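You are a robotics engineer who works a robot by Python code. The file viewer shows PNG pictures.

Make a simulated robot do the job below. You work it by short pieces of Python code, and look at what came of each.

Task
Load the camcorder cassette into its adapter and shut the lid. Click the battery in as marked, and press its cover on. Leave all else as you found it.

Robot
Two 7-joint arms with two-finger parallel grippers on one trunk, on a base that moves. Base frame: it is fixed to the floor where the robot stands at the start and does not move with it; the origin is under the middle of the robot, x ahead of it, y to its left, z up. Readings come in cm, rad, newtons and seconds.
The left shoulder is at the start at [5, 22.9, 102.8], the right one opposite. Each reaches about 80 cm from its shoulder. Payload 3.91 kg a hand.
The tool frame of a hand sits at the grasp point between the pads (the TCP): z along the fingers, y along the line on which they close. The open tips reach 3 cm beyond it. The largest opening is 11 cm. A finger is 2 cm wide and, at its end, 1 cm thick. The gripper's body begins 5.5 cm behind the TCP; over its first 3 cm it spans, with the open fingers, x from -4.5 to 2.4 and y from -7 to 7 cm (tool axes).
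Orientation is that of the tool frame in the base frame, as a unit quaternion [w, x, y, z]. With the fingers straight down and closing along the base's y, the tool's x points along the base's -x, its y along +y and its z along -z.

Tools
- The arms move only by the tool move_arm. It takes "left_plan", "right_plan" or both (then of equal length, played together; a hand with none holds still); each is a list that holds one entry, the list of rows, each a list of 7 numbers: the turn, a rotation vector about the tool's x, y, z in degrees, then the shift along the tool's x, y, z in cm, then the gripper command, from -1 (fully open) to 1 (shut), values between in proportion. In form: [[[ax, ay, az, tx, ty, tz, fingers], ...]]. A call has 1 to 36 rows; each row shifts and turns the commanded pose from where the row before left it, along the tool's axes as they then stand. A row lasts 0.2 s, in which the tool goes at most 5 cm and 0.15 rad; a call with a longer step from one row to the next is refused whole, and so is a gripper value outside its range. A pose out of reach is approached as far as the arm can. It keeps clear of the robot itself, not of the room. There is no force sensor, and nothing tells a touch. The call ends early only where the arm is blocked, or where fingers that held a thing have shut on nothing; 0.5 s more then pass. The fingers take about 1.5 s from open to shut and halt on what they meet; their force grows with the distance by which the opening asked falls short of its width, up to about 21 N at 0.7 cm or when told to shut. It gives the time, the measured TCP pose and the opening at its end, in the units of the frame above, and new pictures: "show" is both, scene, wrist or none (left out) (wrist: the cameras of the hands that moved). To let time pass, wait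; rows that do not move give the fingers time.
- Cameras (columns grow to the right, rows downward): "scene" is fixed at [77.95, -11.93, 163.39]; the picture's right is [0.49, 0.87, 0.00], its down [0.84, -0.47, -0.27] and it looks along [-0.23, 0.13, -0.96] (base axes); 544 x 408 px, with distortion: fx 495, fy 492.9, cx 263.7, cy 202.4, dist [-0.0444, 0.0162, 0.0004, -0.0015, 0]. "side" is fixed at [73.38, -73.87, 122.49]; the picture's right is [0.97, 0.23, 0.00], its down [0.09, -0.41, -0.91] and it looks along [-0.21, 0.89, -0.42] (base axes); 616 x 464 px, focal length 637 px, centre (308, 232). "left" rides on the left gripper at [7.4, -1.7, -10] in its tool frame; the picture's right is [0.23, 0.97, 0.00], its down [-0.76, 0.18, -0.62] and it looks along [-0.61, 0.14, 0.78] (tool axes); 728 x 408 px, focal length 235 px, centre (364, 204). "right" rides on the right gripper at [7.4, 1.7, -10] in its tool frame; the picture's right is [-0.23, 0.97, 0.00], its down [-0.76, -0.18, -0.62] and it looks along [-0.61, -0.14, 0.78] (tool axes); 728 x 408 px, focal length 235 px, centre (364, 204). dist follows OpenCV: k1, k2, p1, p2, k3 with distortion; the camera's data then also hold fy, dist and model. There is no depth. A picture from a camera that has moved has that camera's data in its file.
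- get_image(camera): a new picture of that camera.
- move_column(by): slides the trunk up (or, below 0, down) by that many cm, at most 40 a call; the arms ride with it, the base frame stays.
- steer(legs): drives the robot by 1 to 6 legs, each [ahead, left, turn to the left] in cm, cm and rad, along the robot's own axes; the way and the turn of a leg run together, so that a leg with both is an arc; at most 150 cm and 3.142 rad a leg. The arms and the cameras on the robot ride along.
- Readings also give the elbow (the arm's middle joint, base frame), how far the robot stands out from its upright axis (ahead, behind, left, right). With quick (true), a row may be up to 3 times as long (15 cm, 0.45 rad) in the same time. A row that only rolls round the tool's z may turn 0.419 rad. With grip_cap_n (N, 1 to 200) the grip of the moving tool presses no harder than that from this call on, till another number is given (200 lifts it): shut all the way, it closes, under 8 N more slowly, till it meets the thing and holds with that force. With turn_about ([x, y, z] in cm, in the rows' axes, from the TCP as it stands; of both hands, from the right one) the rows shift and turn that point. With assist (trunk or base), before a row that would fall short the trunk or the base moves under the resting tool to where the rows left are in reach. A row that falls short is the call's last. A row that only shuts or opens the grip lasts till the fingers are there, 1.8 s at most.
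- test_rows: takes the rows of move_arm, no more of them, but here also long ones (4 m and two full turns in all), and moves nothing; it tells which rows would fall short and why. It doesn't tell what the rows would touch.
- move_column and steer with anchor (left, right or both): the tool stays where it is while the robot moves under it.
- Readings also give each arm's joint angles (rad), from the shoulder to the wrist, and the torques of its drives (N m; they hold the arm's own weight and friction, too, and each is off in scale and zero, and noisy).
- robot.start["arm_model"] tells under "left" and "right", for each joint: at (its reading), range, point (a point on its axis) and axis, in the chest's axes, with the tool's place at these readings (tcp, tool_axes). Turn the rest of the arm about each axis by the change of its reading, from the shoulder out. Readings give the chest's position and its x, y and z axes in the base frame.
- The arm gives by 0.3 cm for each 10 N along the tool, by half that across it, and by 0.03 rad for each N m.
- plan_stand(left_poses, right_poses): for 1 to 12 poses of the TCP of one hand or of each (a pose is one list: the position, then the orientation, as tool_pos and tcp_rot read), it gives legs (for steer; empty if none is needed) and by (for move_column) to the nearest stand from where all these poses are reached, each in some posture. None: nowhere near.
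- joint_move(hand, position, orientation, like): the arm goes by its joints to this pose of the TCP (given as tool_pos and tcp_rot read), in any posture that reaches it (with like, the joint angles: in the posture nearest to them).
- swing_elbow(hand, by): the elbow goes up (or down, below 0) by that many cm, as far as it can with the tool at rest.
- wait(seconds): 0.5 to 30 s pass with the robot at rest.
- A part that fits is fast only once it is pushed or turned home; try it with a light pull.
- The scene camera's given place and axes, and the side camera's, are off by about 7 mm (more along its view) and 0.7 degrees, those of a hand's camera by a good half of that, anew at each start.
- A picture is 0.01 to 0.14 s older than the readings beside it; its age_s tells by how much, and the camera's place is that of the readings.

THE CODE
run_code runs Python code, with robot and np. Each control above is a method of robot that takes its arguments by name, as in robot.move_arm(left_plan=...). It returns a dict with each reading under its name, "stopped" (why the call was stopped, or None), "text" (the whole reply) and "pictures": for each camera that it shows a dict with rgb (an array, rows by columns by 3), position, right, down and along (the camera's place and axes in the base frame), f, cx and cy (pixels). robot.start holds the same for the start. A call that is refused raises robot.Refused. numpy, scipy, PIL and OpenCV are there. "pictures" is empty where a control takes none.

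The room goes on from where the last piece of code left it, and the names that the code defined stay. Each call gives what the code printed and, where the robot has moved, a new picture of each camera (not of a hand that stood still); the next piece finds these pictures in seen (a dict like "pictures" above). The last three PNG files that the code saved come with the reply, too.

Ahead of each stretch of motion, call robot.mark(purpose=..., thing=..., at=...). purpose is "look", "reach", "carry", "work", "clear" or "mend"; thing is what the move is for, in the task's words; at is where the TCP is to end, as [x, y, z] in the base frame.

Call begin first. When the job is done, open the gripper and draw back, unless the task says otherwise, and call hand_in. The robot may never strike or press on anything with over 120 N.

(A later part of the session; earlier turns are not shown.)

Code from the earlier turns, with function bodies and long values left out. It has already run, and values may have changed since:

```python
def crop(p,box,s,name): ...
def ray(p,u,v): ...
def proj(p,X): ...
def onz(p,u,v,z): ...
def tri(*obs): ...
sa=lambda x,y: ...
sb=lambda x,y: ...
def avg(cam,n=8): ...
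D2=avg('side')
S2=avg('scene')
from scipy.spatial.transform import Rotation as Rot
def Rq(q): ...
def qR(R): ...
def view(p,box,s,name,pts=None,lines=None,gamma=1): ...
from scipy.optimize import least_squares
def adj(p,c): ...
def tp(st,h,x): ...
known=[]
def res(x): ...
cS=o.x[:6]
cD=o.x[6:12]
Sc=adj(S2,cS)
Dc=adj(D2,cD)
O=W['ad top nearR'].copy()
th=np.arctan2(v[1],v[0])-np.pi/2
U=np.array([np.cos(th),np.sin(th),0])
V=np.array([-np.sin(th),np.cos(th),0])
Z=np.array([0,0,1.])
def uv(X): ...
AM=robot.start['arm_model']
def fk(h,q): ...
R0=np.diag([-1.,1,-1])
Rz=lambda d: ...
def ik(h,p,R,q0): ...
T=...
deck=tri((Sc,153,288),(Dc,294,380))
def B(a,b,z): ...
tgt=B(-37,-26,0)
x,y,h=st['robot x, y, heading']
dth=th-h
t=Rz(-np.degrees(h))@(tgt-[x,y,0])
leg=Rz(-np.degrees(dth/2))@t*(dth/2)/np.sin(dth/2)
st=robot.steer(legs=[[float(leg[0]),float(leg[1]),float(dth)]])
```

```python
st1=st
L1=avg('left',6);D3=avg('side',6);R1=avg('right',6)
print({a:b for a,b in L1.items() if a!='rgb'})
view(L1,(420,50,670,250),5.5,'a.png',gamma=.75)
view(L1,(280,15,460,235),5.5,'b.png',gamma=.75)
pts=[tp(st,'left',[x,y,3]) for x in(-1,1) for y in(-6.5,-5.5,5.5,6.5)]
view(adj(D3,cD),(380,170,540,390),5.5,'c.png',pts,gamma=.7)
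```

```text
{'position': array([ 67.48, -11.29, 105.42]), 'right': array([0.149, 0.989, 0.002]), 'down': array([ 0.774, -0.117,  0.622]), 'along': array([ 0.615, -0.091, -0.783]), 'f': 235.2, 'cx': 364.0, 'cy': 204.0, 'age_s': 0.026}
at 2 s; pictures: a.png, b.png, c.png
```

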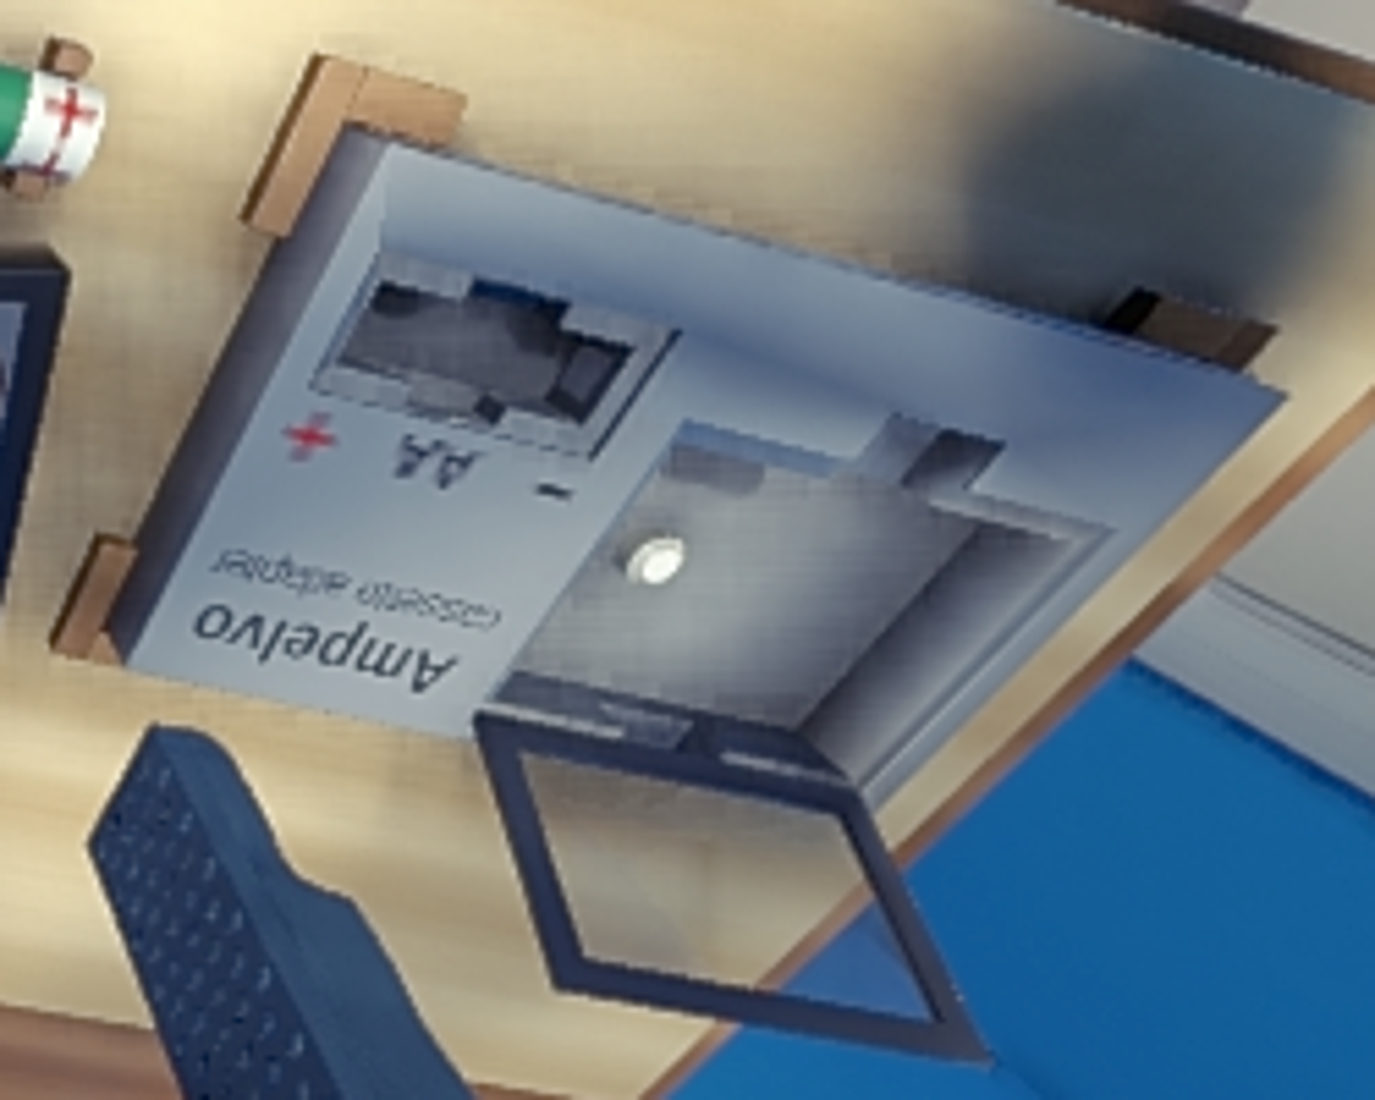

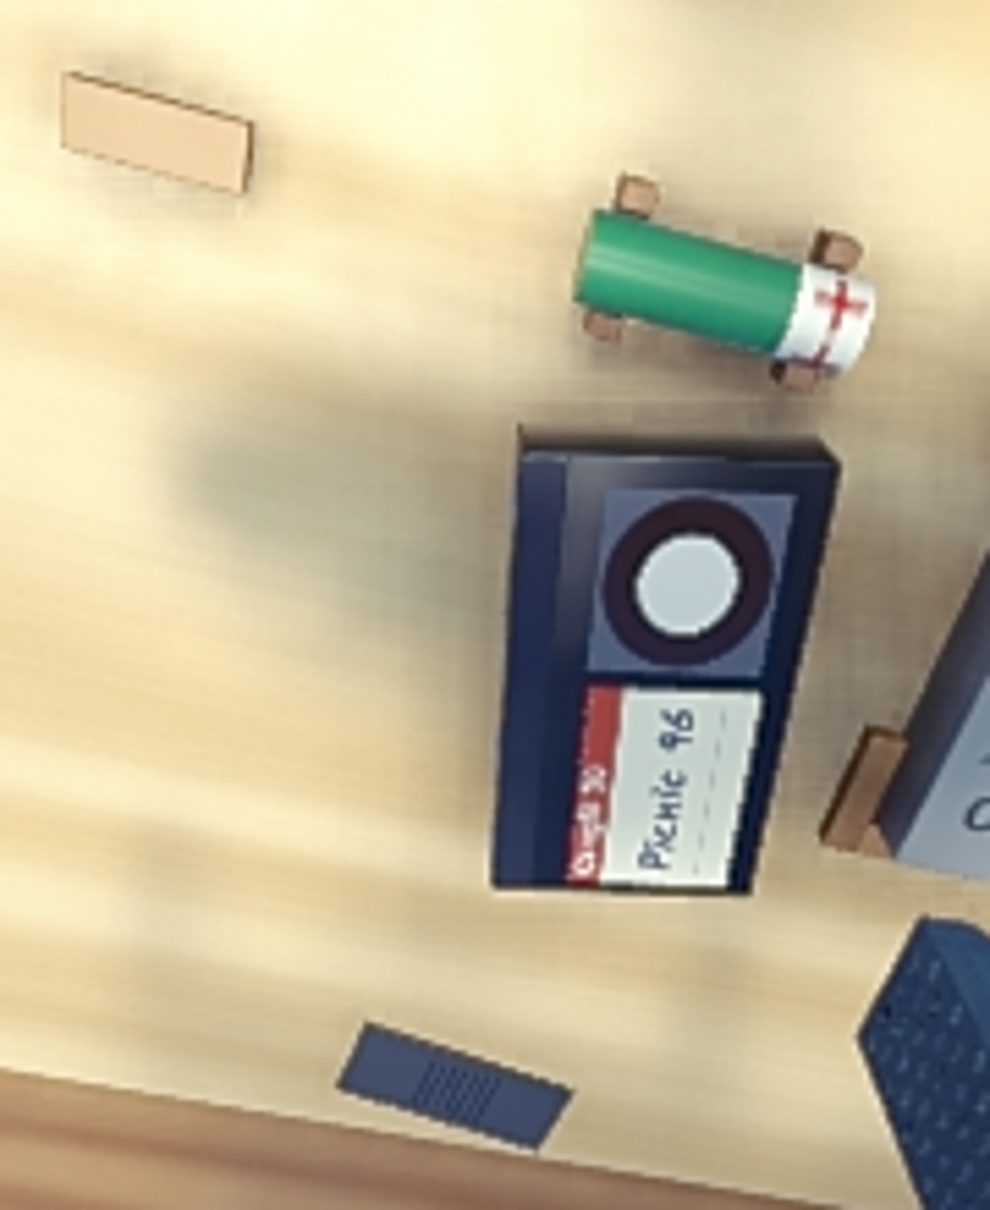

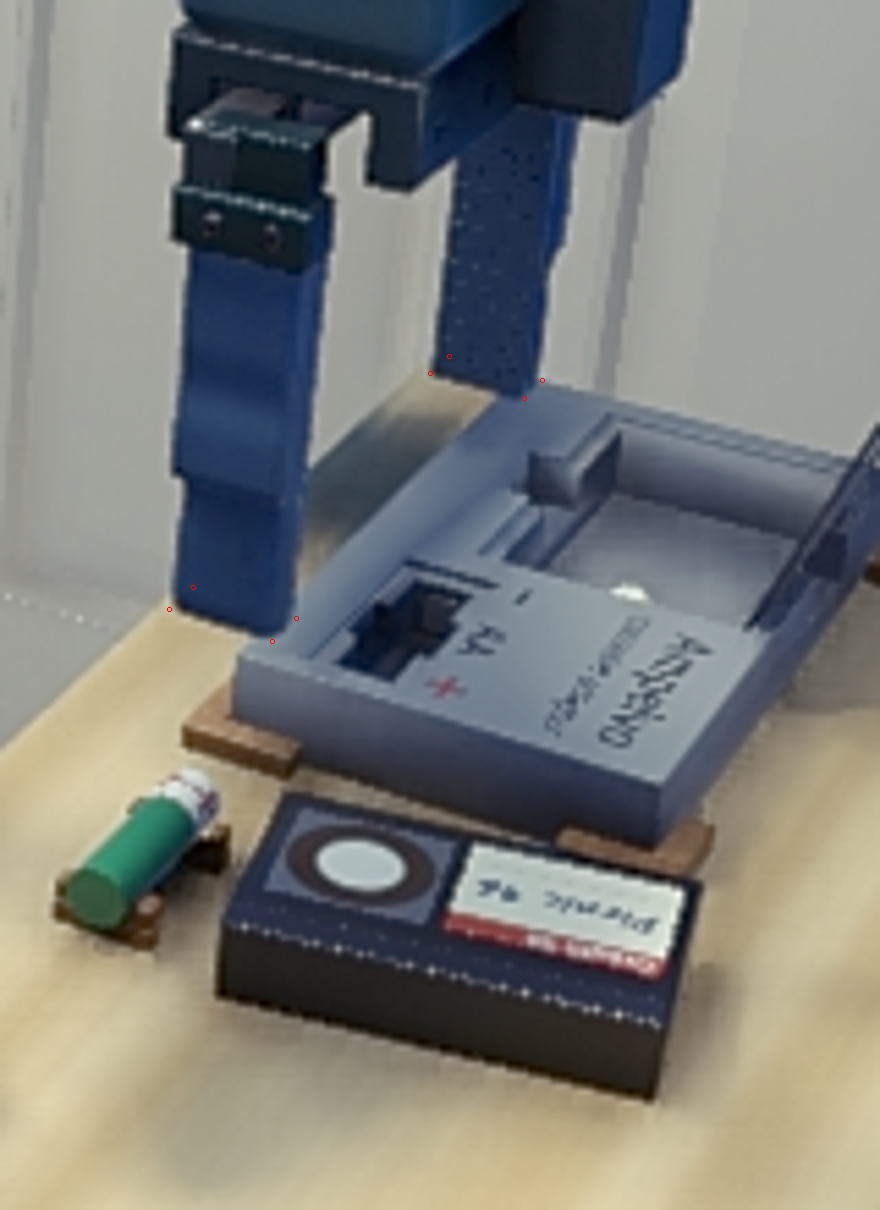

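```python
# nominal hand camera in tool frame
Rn=np.array([[.2272,.9738,0],[-.7614,.1777,-.6235],[-.6071,.1417,.7818]]).T;uu,_,vv=np.linalg.svd(Rn);Rn=uu@vv
tn=np.array([7.43,-1.7,-10.05])
def toolcam(c):
    R=Rot.from_rotvec(c[3:6]).as_matrix()@Rn
    return dict(position=tn+c[:3],right=R[:,0],down=R[:,1],along=R[:,2],f=235.2,cx=364.,cy=204.)
def handcam(t,R,c,rgb=None):
    q=toolcam(c);q['position']=t+R@q['position']
    for k in('right','down','along'):q[k]=R@q[k]
    q['rgb']=rgb;return q
def pose_from(st,p):
    Rc=np.stack([p['right'],p['down'],p['along']],1)@Rn.T
    R=Rot.from_matrix([Rc,Rq(st['left_tcp_rot'])]).mean().as_matrix()
    return (np.array(st['left_tool_pos'])+p['position']-R@tn)/2,R
PR={};PV={};OBS=[];VW={}
def par(n,v,s,mean=None):
    PV[n]=np.atleast_1d(np.array(v,float));PR[n]=(PV[n].copy() if mean is None else np.zeros(len(PV[n]))+mean,np.zeros(len(PV[n]))+s)
par('cS',cS,[.7]*3+[.012]*3,0);par('cD',cD,[.7]*3+[.012]*3,0);par('cL',np.zeros(6),[.3]*3+[.006]*3)
def addview(n,st,p):
    t,R=pose_from(st,p);VW[n]=(t,R,p['rgb']);par('d'+n,np.zeros(6),[.06]*3+[.0012]*3)
def vpose(n,p=PV):
    t,R,_=VW[n];d=p['d'+n];return t+d[:3],Rot.from_rotvec(d[3:]).as_matrix()@R
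def cam(n,p=PV):
    if n=='S':return adj(S2,p['cS'])
    if n=='D':return adj(D2,p['cD'])
    if n=='T':return toolcam(p['cL'])
    return handcam(*vpose(n,p),p['cL'],VW[n][2])
def fr(q,a,b,c=0):
    s,k=np.sin(q[3]),np.cos(q[3]);return np.array([q[0]+a*k-b*s,q[1]+a*s+b*k,q[2]+c])
def ob(view,box,s,lst,sig=.6):
    for f,xy in lst:OBS.append((view,f,np.array(xy)/s+box-.5,sig))
def solve(show=True):
    ks=list(PV);ix=np.cumsum([0]+[len(PV[k]) for k in ks])
    un=lambda x:{k:x[ix[i]:ix[i+1]] for i,k in enumerate(ks)}
    vs=sorted({o[0] for o in OBS})
    def robs(p):
        out=[]
        for v in vs:
            os_=[o for o in OBS if o[0]==v]
            X=np.array([(PT[o[1]] if isinstance(o[1],str) else o[1])(p) for o in os_])
            out.append((proj(cam(v,p),X)-np.array([o[2] for o in os_]))/np.array([o[3] for o in os_])[:,None])
        return out
    def f(x):
        p=un(x);return np.concatenate([(p[k]-PR[k][0])/PR[k][1] for k in ks]+[r.ravel() for r in robs(p)])
    o=least_squares(f,np.concatenate([PV[k] for k in ks]),loss='soft_l1',f_scale=2,x_scale='jac');PV.update(un(o.x))
    sd=un(np.sqrt(np.diag(np.linalg.inv(o.jac.T@o.jac))))
    if show:
        for k in ks:print(k,PV[k].round(3),'+-',sd[k].round(3)) if k[0]!='d' else print(k,PV[k].round(3))
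        for v,r in zip(vs,robs(PV)):
            print(v,'rms',np.sqrt((r**2).mean()).round(2),[(o[1] if isinstance(o[1],str) else 'fn',e.round(1).tolist()) for o,e in zip([o for o in OBS if o[0]==v],r) if abs(e).max()>1.8])
par('A',[72.71,-.32,81.6,th],[2,2,2,.2]);par('Adim',[10.3,18.7,2.5],[.2,.2,.1])
par('C',[78,-8.9,81.1,-.2],[2,2,2,.2]);par('Cdim',[4.6,2.9,2.0],.3)
par('K',[88,-14,79.4,-.55],[3,3,2,.3]);par('Kdim',[1.2,3.0],.5)
par('rec',[1.4,3.85,.8,6.8],.5);par('bay',[3.4,9.35,8.2,17.4],.5);par('notch',[2.0,11.7,14.2],.5)
PT={}
PT['nR']=lambda p:fr(p['A'],0,0);PT['fR']=lambda p:fr(p['A'],p['Adim'][0],0);PT['nL']=lambda p:fr(p['A'],0,p['Adim'][1]);PT['fL']=lambda p:fr(p['A'],p['Adim'][0],p['Adim'][1])
for i,(a,b) in enumerate([(-1,-1),(-1,1),(1,1),(1,-1)]):
    PT['c%d'%(i+1)]=lambda p,a=a,b=b:fr(p['C'],a*p['Cdim'][0],b*p['Cdim'][1])
    PT['cb%d'%(i+1)]=lambda p,a=a,b=b:fr(p['C'],a*p['Cdim'][0],b*p['Cdim'][1],-p['Cdim'][2])
    PT['k%d'%(i+1)]=lambda p,a=a,b=b:fr(p['K'],a*p['Kdim'][0],b*p['Kdim'][1])
    PT['r%d'%(i+1)]=lambda p,a=a,b=b:fr(p['A'],p['rec'][(a+1)//2],p['rec'][2+(b+1)//2])
PT['n1']=lambda p:fr(p['A'],p['notch'][0],p['notch'][1]);PT['n2']=lambda p:fr(p['A'],p['notch'][0],p['notch'][2])
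def apt(n,x,flat=False):
    par('p_'+n,x,[2,2,.01 if flat else 2]);PT[n]=lambda p:fr(p['A'],*p['p_'+n])
apt('plus',[4.7,1.2,0],1);apt('minus',[4.7,6.3,0],1);apt('peg',[6,10.7,-1.3]);apt('lidL',[11.8,17.8,6.2]);apt('lidR',[11.8,7.8,6.2]);apt('block',[1,-16.5,-1.9]);apt('bc',[-4.3,23.2,-2.5]);apt('lr2',[3,17.8,0],1)
par('reel',[-2.2,.5],1);PT['reel']=lambda p:fr(p['C'],*p['reel'])
for c,X,uv_,s in known:OBS.append(('SD'[c],lambda p,X=X:X,uv_,1.5))
ob('S',(190,230),4,[('c1',(277,333)),('c2',(408,292)),('c3',(480,512)),('c4',(346,556)),('reel',(368,363)),('block',(104,286)),('bc',(1002,39))])
ob('S',(300,250),7,[('nR',(101,214)),('fR',(167,655)),('nL',(869,110)),('plus',(181,407)),('minus',(401,375)),('peg',(586,410)),('lidL',(1042,619)),('lidR',(590,686)),('n1',(603,232)),('n2',(706,217)),('lr2',(865,234))])
ob('D',(340,210),4,[('block',(110,630)),('bc',(470,103))])
ob('D',(410,215),7,[('nR',(93,520)),('fR',(634,683)),('nL',(450,164)),('fL',(928,283)),('plus',(358,560)),('minus',(458,443)),('lidL',(1055,36)),('n2',(464,258)),('lr2',(568,211))])
ob('D',(380,170),5.5,[('c1',(222,922)),('c2',(286,790)),('c3',(704,879)),('c4',(663,1023)),('cb1',(216,996)),('cb4',(654,1101)),('reel',(360,864))])
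ob('D',(530,360),12,[('k1',(196,458)),('k2',(485,154)),('k3',(738,266)),('k4',(458,582))])
addview('v1',st1,L1)
def tpt(n,x): return lambda p:vpose(n,p)[0]+vpose(n,p)[1]@np.array(x,float)
ob('D',(380,170),5.5,[(tpt('v1',[0,-6,3]),(234,613)),(tpt('v1',[0,6,3]),(487,378))],.8)
ob('v1',(420,50),5.5,[('nR',(389,143)),('fR',(128,668)),('nL',(1289,398)),('plus',(310,436)),('minus',(554,490)),('r4',(308,388)),('r3',(597,461)),('r2',(683,329)),('n1',(893,412)),('n2',(1006,442)),('lr2',(1119,528)),('lidR',(553,990)),('lidL',(994,1062)),('peg',(660,563))])
ob('v1',(280,15),5.5,[('c1',(523,452)),('c2',(841,464)),('c3',(751,895)),('c4',(492,889)),('cb1',(518,426)),('cb2',(819,438)),('reel',(688,584)),('k1',(367,1021)),('k2',(574,1091)),('k3',(537,1150)),('k4',(335,1087)),('block',(155,135))])
solve()
c=cam('v1');t,R=vpose('v1')
fl=[[t+R@[x,y,z] for x,z in[(-1,-2),(-1,3),(1,3),(1,-2)]] for y in(-5.5,5.5,-6.5,6.5)]
view(c,(190,120,530,280),4,'a.png',lines=fl,gamma=.7)
```

```text
cS [-0.341 -0.022 -0.053 -0.001  0.007  0.009] +- [0.517 0.447 0.243 0.006 0.006 0.003]
cD [ 0.257  0.105  0.193 -0.    -0.005 -0.011] +- [0.252 0.193 0.224 0.003 0.003 0.003]
cL [ 0.603  0.004 -0.095 -0.002  0.002 -0.003] +- [0.137 0.156 0.139 0.004 0.004 0.003]
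A [72.713 -0.277 81.603 -0.372] +- [0.091 0.17  0.149 0.004]
Adim [10.167 18.544  2.5  ] +- [0.06  0.098 0.1  ]
C [78.012 -8.897 81.109 -0.189] +- [0.089 0.161 0.138 0.005]
Cdim [4.51  2.837 1.879] +- [0.024 0.024 0.065]
K [ 89.061 -14.477  79.269  -0.549] +- [0.117 0.179 0.159 0.009]
Kdim [1.17  2.961] +- [0.026 0.036]
rec [1.478 3.932 0.753 6.796] +- [0.058 0.053 0.075 0.068]
bay [ 3.4   9.35  8.2  17.4 ] +- [0.5 0.5 0.5 0.5]
notch [ 1.915 11.643 14.166] +- [0.043 0.082 0.087]
p_plus [4.705 1.219 0.001] +- [0.056 0.064 0.01 ]
p_minus [4.64  6.399 0.001] +- [0.053 0.069 0.01 ]
p_peg [ 5.968 10.842 -1.548] +- [0.07  0.143 0.193]
p_lidL [11.784 17.868  6.164] +- [0.071 0.122 0.095]
p_lidR [11.934  7.965  6.108] +- [0.089 0.116 0.139]
p_block [  1.113 -16.607  -1.736] +- [0.075 0.089 0.114]
p_bc [-4.351 23.207 -2.497] +- [0.104 0.191 0.167]
p_lr2 [ 2.851 17.789 -0.   ] +- [0.055 0.102 0.01 ]
reel [-2.317  0.424] +- [0.046 0.054]
dv1 [ 0.002 -0.002 -0.014  0.    -0.     0.   ]
D rms 0.33 []
S rms 0.4 []
v1 rms 0.31 []
at 2 s; pictures: a.png
```

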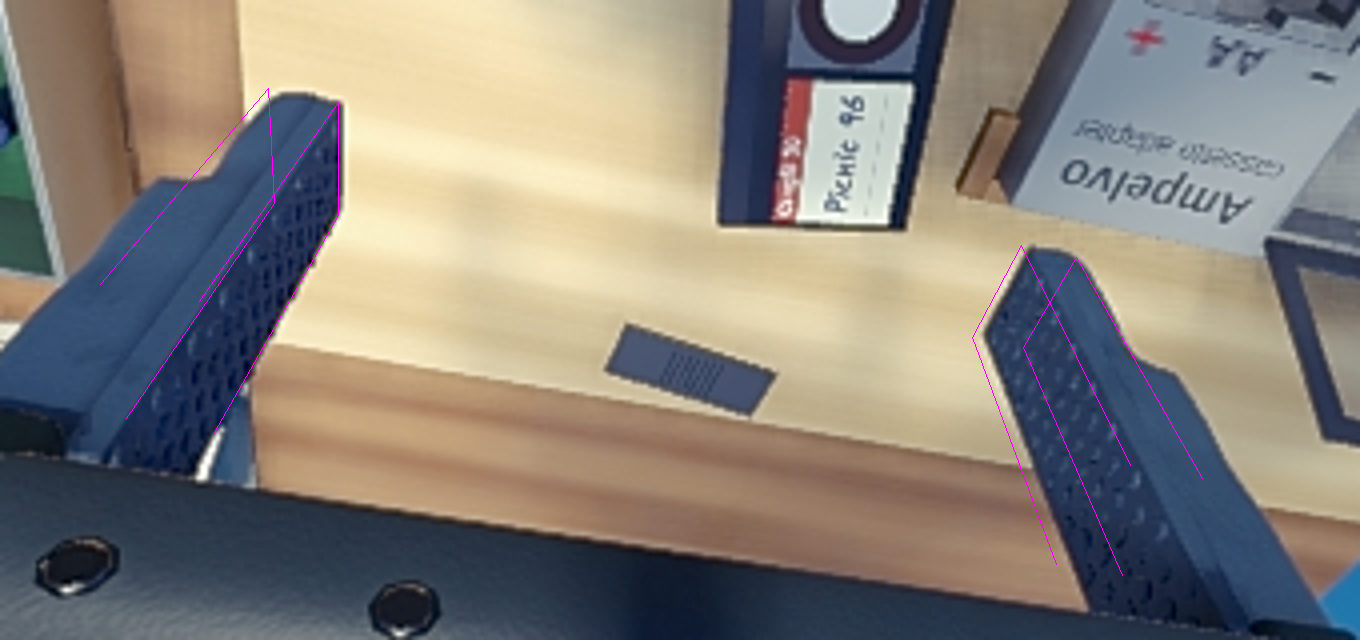

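```python
par('fing',[1.0,5.5,3.0],[.1,.05,.05])
ft=lambda a,b:(lambda p:p['fing']*[a,b,1])
ob('T',(190,120),4,[(ft(1,-1),(342,102)),(ft(-1,-1),(343,212)),(ft(1,1),(1030,248)),(ft(-1,1),(984,336))],.8)
apt('hingeR',[9.6,7.9,0])
ob('S',(300,250),7,[('hingeR',(505,578))]);ob('v1',(420,50),5.5,[('hingeR',(473,715))]);ob('D',(410,215),7,[('hingeR',(742,487))],1)
apt('floorNL',[3.4,17.4,-2.2]);ob('D',(410,215),7,[('floorNL',(570,312))],1);ob('v1',(420,50),5.5,[('floorNL',(990,505))],3);ob('S',(300,250),7,[('floorNL',(822,262))],2)
apt('bpos',[1,-4.8,-.8]);ob('S',(190,230),4,[('bpos',(376,247))],1);ob('v1',(280,15),5.5,[('bpos',(840,302))])
apt('bneg',[1,-9.4,-1.3]);ob('S',(190,230),4,[('bneg',(273,261))],1);ob('v1',(280,15),5.5,[('bneg',(586,255))],1);ob('D',(380,170),5.5,[('bneg',(96,899))])
solve()
```

```text
cS [-0.307 -0.037 -0.074 -0.002  0.008  0.008] +- [0.515 0.441 0.232 0.006 0.006 0.003]
cD [ 0.233  0.112  0.204 -0.001 -0.004 -0.011] +- [0.224 0.184 0.222 0.003 0.003 0.003]
cL [ 0.532 -0.119 -0.082 -0.003  0.003 -0.003] +- [0.081 0.066 0.084 0.003 0.004 0.003]
A [72.716 -0.391 81.637 -0.372] +- [0.081 0.088 0.118 0.003]
Adim [10.153 18.536  2.5  ] +- [0.058 0.096 0.1  ]
C [78.001 -9.003 81.158 -0.189] +- [0.081 0.075 0.102 0.005]
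Cdim [4.502 2.832 1.875] +- [0.023 0.023 0.065]
K [ 89.034 -14.564  79.308  -0.549] +- [0.109 0.099 0.122 0.009]
Kdim [1.169 2.956] +- [0.026 0.035]
rec [1.476 3.927 0.747 6.787] +- [0.058 0.053 0.075 0.067]
bay [ 3.4   9.35  8.2  17.4 ] +- [0.5 0.5 0.5 0.5]
notch [ 1.914 11.636 14.158] +- [0.043 0.081 0.085]
p_plus [4.699 1.218 0.001] +- [0.055 0.063 0.01 ]
p_minus [4.635 6.394 0.001] +- [0.052 0.068 0.01 ]
p_peg [ 5.964 10.841 -1.556] +- [0.069 0.142 0.191]
p_lidL [11.776 17.857  6.155] +- [0.069 0.121 0.094]
p_lidR [11.931  7.966  6.085] +- [0.088 0.115 0.138]
p_block [  1.109 -16.581  -1.712] +- [0.075 0.083 0.111]
p_bc [-4.336 23.194 -2.499] +- [0.102 0.187 0.166]
p_lr2 [ 2.848 17.781 -0.   ] +- [0.055 0.1   0.01 ]
reel [-2.314  0.423] +- [0.046 0.054]
dv1 [-0.002  0.007 -0.012  0.    -0.     0.   ]
fing [0.962 5.536 2.989] +- [0.029 0.035 0.048]
p_hingeR [ 9.548  7.901 -0.013] +- [0.071 0.105 0.131]
p_floorNL [ 3.323 17.272 -2.108] +- [0.141 0.339 0.258]
p_bpos [ 0.825 -4.988 -1.194] +- [0.08  0.177 0.628]
p_bneg [ 1.104 -9.392 -1.237] +- [0.074 0.097 0.12 ]
D rms 0.33 []
S rms 0.46 []
T rms 0.29 []
v1 rms 0.31 []
at 2 s; pictures: none, as the robot has not moved
```

```python
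from scipy.spatial.transform import Slerp
CMD=dict(t=vpose('v1')[0].copy(),R=vpose('v1')[1].copy(),w=11.)
gcmd=lambda w:float(np.clip(1-2*w/11,-1,1))
def yawR(rad):return Rz(np.degrees(rad))@R0
def mkrows(wps):
    # wps: (pos,R,width,max step cm)
    t,R,w=CMD['t'],CMD['R'],CMD['w'];rows=[]
    for t1,R1,w1,sp in wps:
        t1=t if t1 is None else np.array(t1,float);R1=R if R1 is None else R1;w1=w if w1 is None else w1
        rv=Rot.from_matrix(R.T@R1).as_rotvec()
        n=int(max(1,np.ceil(np.linalg.norm(t1-t)/sp-1e-6),np.ceil(np.linalg.norm(rv)/.147)))
        for i in range(n):
            Ri=R@Rot.from_rotvec(rv*i/n).as_matrix()
            rows.append([*np.degrees(rv/n).tolist(),*(Ri.T@(t1-t)/n).tolist(),gcmd(w+(w1-w)*(i+1)/n)])
        t,R,w=t1,R1,w1
    return rows,dict(t=t,R=R,w=w)
def rep(s):
    R=Rq(s['left_tcp_rot'])
    print('stopped',s['stopped'],'t',s['time'],'pos',s['left_tool_pos'],'err',(np.array(s['left_tool_pos'])-CMD['t']).round(2),'rot err deg',np.degrees(Rot.from_matrix(R@CMD['R'].T).as_rotvec()).round(2),'grip',s['left_grip_width'])
    print(' q',s['left_joint angles'],'tau',s['left_joint torques'],'chest',s['chest position'])
def go(wps,**k):
    global st
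    rows,end=mkrows(wps);st=robot.move_arm(left_plan=[rows],**k);CMD.update(end);print(len(rows),'rows');rep(st);return st
def test(wps):print(robot.test_rows(left_plan=[mkrows(wps)[0]])['text'])
def mark(p,th,at):robot.mark(purpose=p,thing=th,at=np.round(at,1).tolist())
C=PV['C'];Rc=yawR(C[3]-np.pi/2);tc=C[:3]+[0,0,5.2]
w=[(tc,Rc,9.9,2)];test(w)
mark('reach','camcorder cassette',C[:3]+[0,0,2.4])
go(w)
L2=avg('left',4);addview('v2',st,L2);D4=avg('side',4)
c=cam('v2');box=lambda n,k=4:[PT[n+str(i%k+1)](PV) for i in range(k+1)]
view(c,(130,0,600,300),3,'a.png',lines=[box('c'),box('k'),box('r')],gamma=.75)
```

```text
every row is in reach
10 rows
stopped None t 4.9 pos [78.01, -9.04, 86.33] err [ 0.01 -0.04 -0.03] rot err deg [-0.16  0.02 -0.31] grip 9.83
 q [1.494, 0.834, -1.391, 1.843, 1.555, -1.7, -0.38] tau [13.07, -0.9, 5.64, 1.36, 0.06, -0.28, 0.05] chest [28.81, -11.35, 102.75]
at 5 s; pictures: scene, left, side, a.png
```

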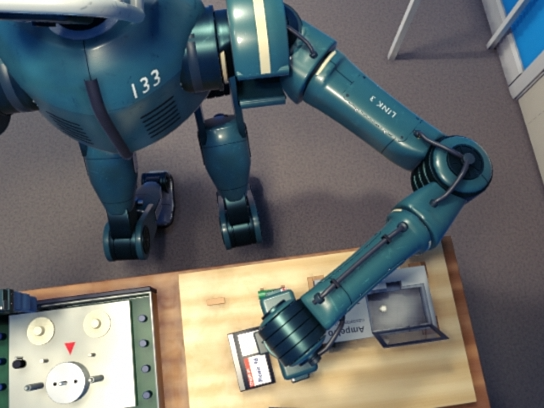

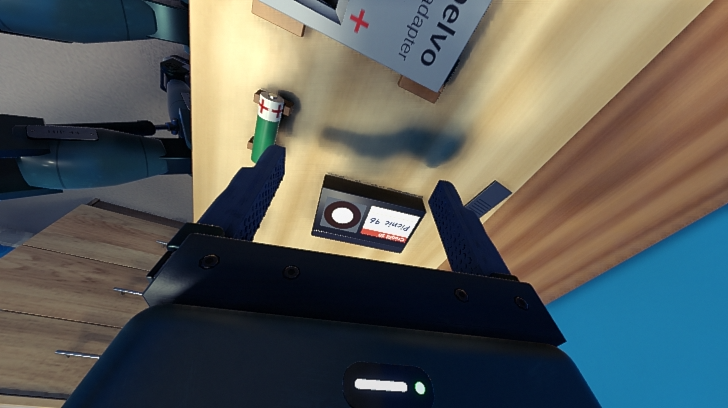

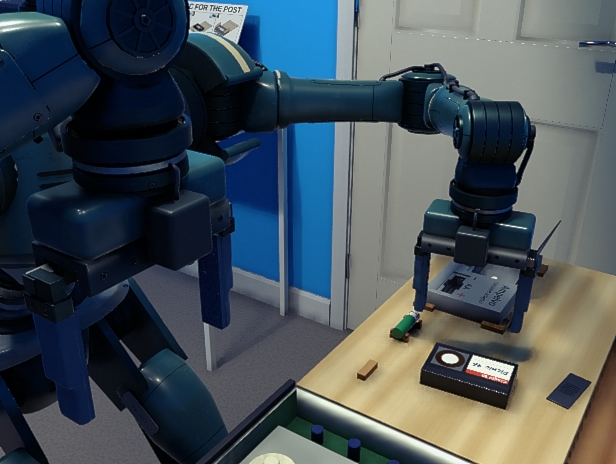

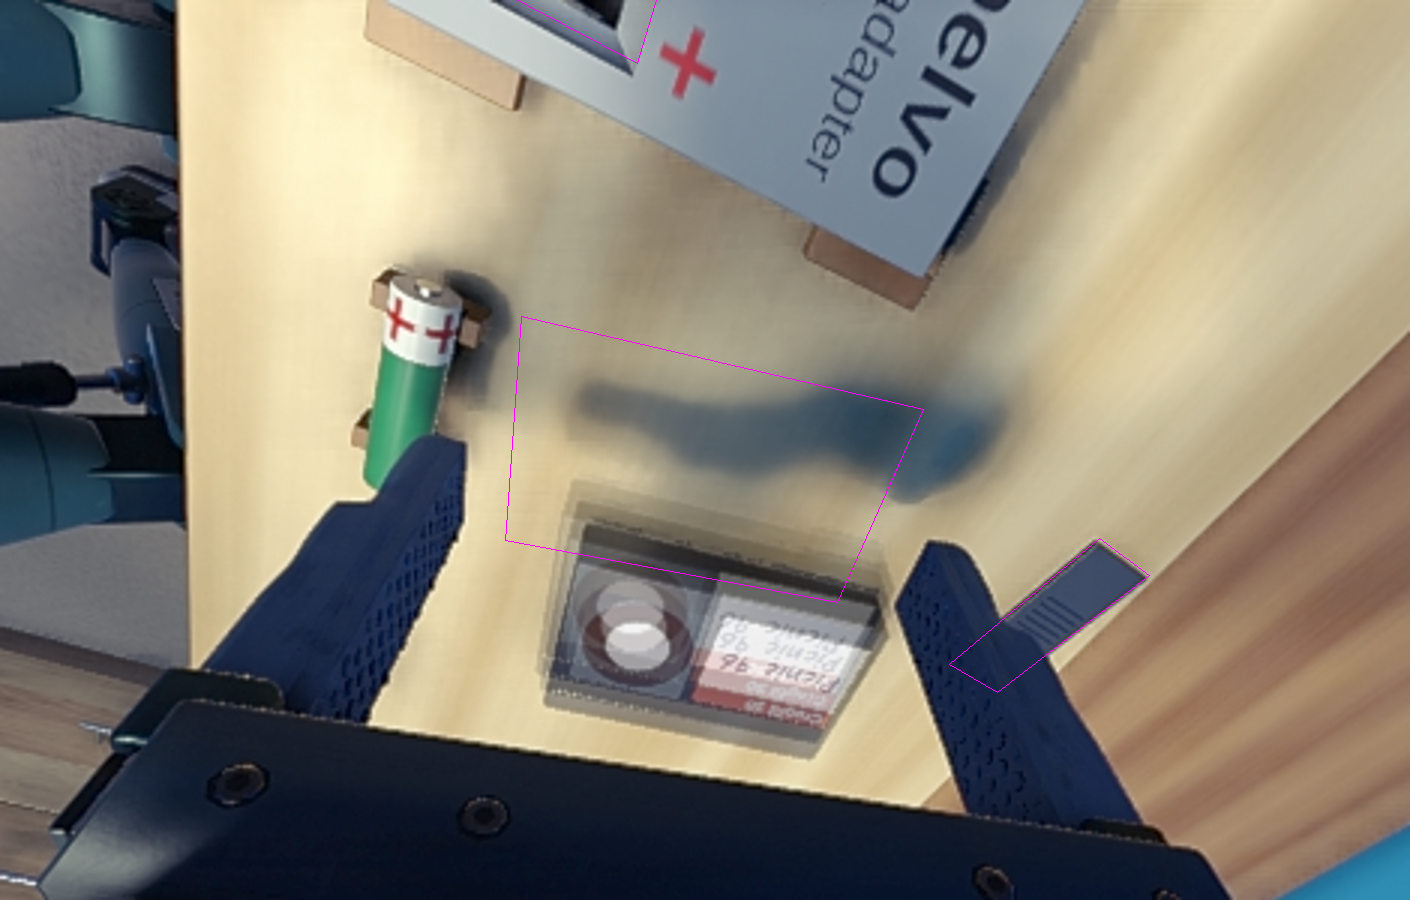

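```python
st2=st
La=avg('left',3);L2=avg('left',4);D4=avg('side',4);S4=avg('scene',4)
print(np.abs(La['rgb'][170:260,300:430].astype(int)-L2['rgb'][170:260,300:430]).max())
addview('v2',st2,L2);c=cam('v2')
view(c,(290,150,530,270),6,'a.png',gamma=.7)
view(c,(230,0,470,180),6,'b.png',gamma=.7)
view(adj(D4,PV['cD']),(380,290,540,420),8,'c.png',gamma=.7)
```

```text
8
at 5 s; pictures: a.png, b.png, c.png
```

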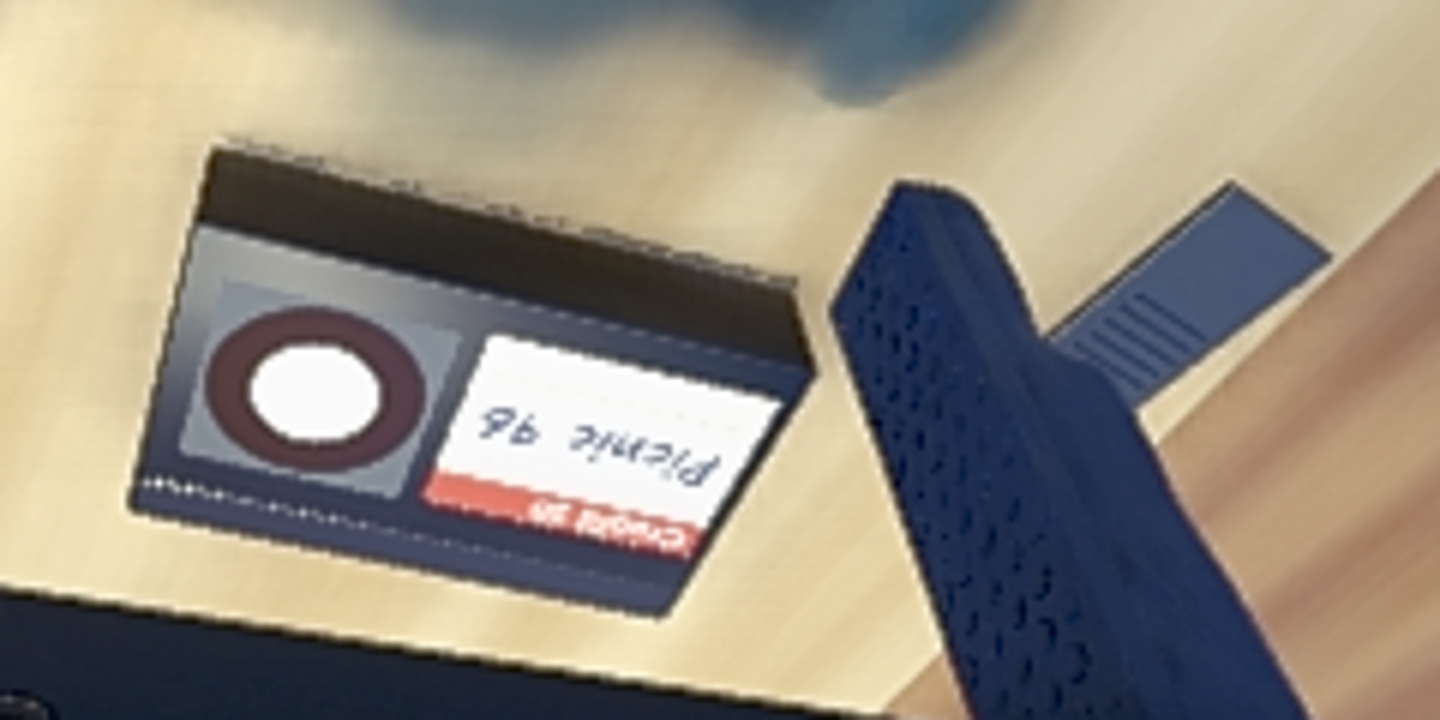

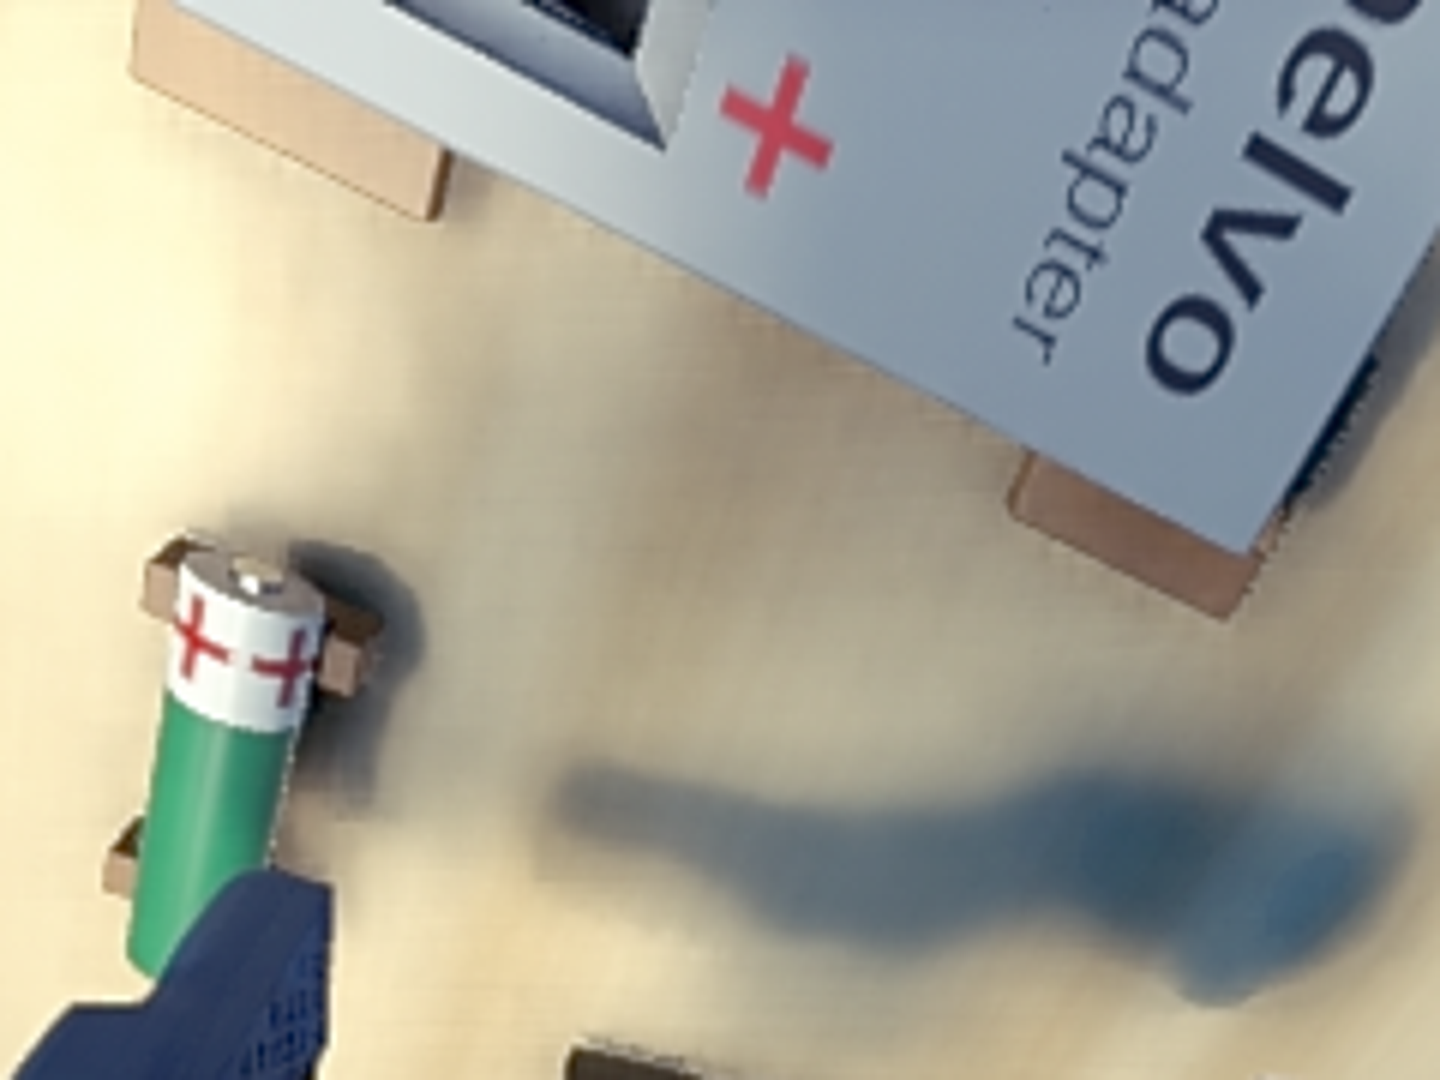

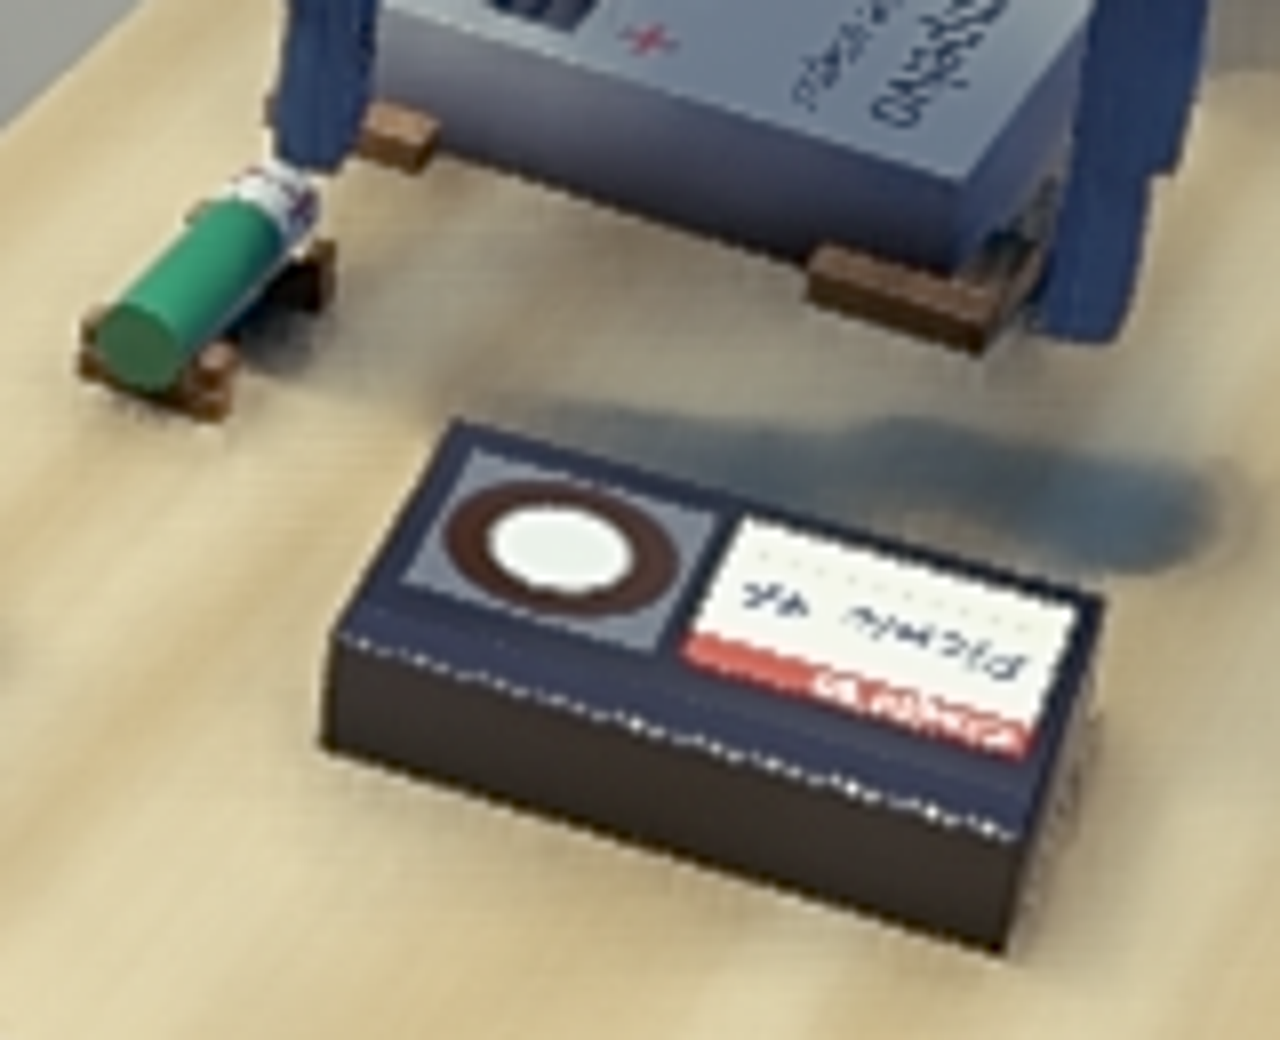

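```python
par('C2',[78,-17,-.25],[3,3,.3])
c2=lambda p:np.r_[p['C2'][:2],p['C'][2],p['C2'][2]]
for i,(a,b) in enumerate([(-1,-1),(-1,1),(1,1),(1,-1)]):
    PT['e%d'%(i+1)]=lambda p,a=a,b=b:fr(c2(p),a*p['Cdim'][0],b*p['Cdim'][1])
    PT['eb%d'%(i+1)]=lambda p,a=a,b=b:fr(c2(p),a*p['Cdim'][0],b*p['Cdim'][1],-p['Cdim'][2])
PT['reel2']=lambda p:fr(c2(p),*p['reel'])
ob('v2',(290,150),6,[('e1',(128,511)),('e2',(196,220)),('e3',(818,373)),('e4',(663,620)),('eb2',(212,148)),('eb3',(793,290)),('reel2',(315,391)),('k2',(1233,184)),('k3',(1333,258))])
ob('v2',(230,0),6,[('plus',(777,127)),('fR',(1247,557)),('r4',(664,151)),('bpos',(194,642))])
ob('D',(380,290),8,[('e1',(333,630)),('e2',(454,417)),('e3',(1107,594)),('e4',(1020,838)),('eb1',(321,748)),('eb4',(1004,954)),('reel2',(561,548)),(tpt('v2',[0,5.43,3]),(1080,315))])
OBS.pop()
solve()
print(uv(c2(PV)[:3]))
```

```text
cS [-0.31   0.006 -0.132 -0.003  0.008  0.007] +- [0.514 0.438 0.211 0.005 0.006 0.003]
cD [ 0.107  0.167  0.147 -0.    -0.005 -0.012] +- [0.213 0.164 0.19  0.002 0.002 0.003]
cL [ 0.562 -0.126 -0.08  -0.003  0.001 -0.003] +- [0.068 0.057 0.073 0.003 0.003 0.003]
A [72.683 -0.452 81.705 -0.372] +- [0.059 0.065 0.095 0.003]
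Adim [10.16  18.497  2.5  ] +- [0.051 0.087 0.1  ]
C [77.958 -9.037 81.19  -0.189] +- [0.055 0.057 0.079 0.005]
Cdim [4.495 2.831 1.876] +- [0.017 0.019 0.041]
K [ 88.967 -14.606  79.373  -0.55 ] +- [0.073 0.072 0.096 0.008]
Kdim [1.17  2.954] +- [0.023 0.031]
rec [1.468 3.907 0.699 6.768] +- [0.058 0.042 0.037 0.063]
bay [ 3.4   9.35  8.2  17.4 ] +- [0.5 0.5 0.5 0.5]
notch [ 1.91  11.612 14.129] +- [0.042 0.077 0.079]
p_plus [4.701 1.214 0.001] +- [0.043 0.035 0.01 ]
p_minus [4.624 6.381 0.001] +- [0.052 0.065 0.01 ]
p_peg [ 5.952 10.825 -1.561] +- [0.068 0.138 0.19 ]
p_lidL [11.754 17.838  6.135] +- [0.064 0.115 0.091]
p_lidR [11.908  7.966  6.06 ] +- [0.085 0.111 0.133]
p_block [  1.101 -16.548  -1.733] +- [0.073 0.069 0.102]
p_bc [-4.316 23.147 -2.491] +- [0.101 0.18  0.164]
p_lr2 [ 2.845 17.745 -0.001] +- [0.054 0.091 0.01 ]
reel [-2.306  0.421] +- [0.032 0.041]
dv1 [-0.028 -0.024 -0.006  0.     0.    -0.   ]
fing [0.964 5.543 2.997] +- [0.029 0.033 0.047]
p_hingeR [ 9.53   7.893 -0.023] +- [0.068 0.101 0.13 ]
p_floorNL [ 3.324 17.244 -2.109] +- [0.14  0.336 0.257]
p_bpos [ 0.765 -5.146 -0.566] +- [0.053 0.05  0.109]
p_bneg [ 1.097 -9.37  -1.256] +- [0.073 0.089 0.114]
dv2 [ 0.026  0.036 -0.003 -0.    -0.     0.   ]
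C2 [ 78.51  -15.316  -0.255] +- [0.056 0.064 0.005]
D rms 0.34 []
S rms 0.51 [('bpos', [-0.3, -2.0])]
T rms 0.3 []
v1 rms 0.33 []
v2 rms 0.33 []
[ 10.81 -11.9   81.19]
at 5 s; pictures: none, as the robot has not moved
```

```python
C=c2(PV);Rc=yawR(C[3]-np.pi/2+.003)
mark('reach','camcorder cassette',C[:3]+[0,0,2.4])
go([(C[:3]+[0,0.6,4.6],Rc,10.3,2),(C[:3]+[0,0,3.8],None,None,1.2),(C[:3]+[0,0,2.42],None,None,.7)])
st3=st;L3=avg('left',4);D5=avg('side',4);addview('v3',st3,L3);c=cam('v3')
view(c,(240,90,500,250),5.5,'a.png',lines=[box('e')],gamma=.7)
view(adj(D5,PV['cD']),(400,310,540,420),8,'c.png',lines=[box('e')],gamma=.7)
```

```text
6 rows
stopped None t 6.8 pos [78.59, -15.42, 83.55] err [ 0.08 -0.1  -0.06] rot err deg [-0.27 -0.21  0.08] grip 10.15
 q [1.48, 0.637, -1.45, 1.696, 1.503, -1.641, -0.389] tau [14.12, -0.46, 5.61, 1.86, -0.04, -0.17, 0.03] chest [28.82, -11.4, 102.44]
at 7 s; pictures: scene, left, side, a.png, c.png
```

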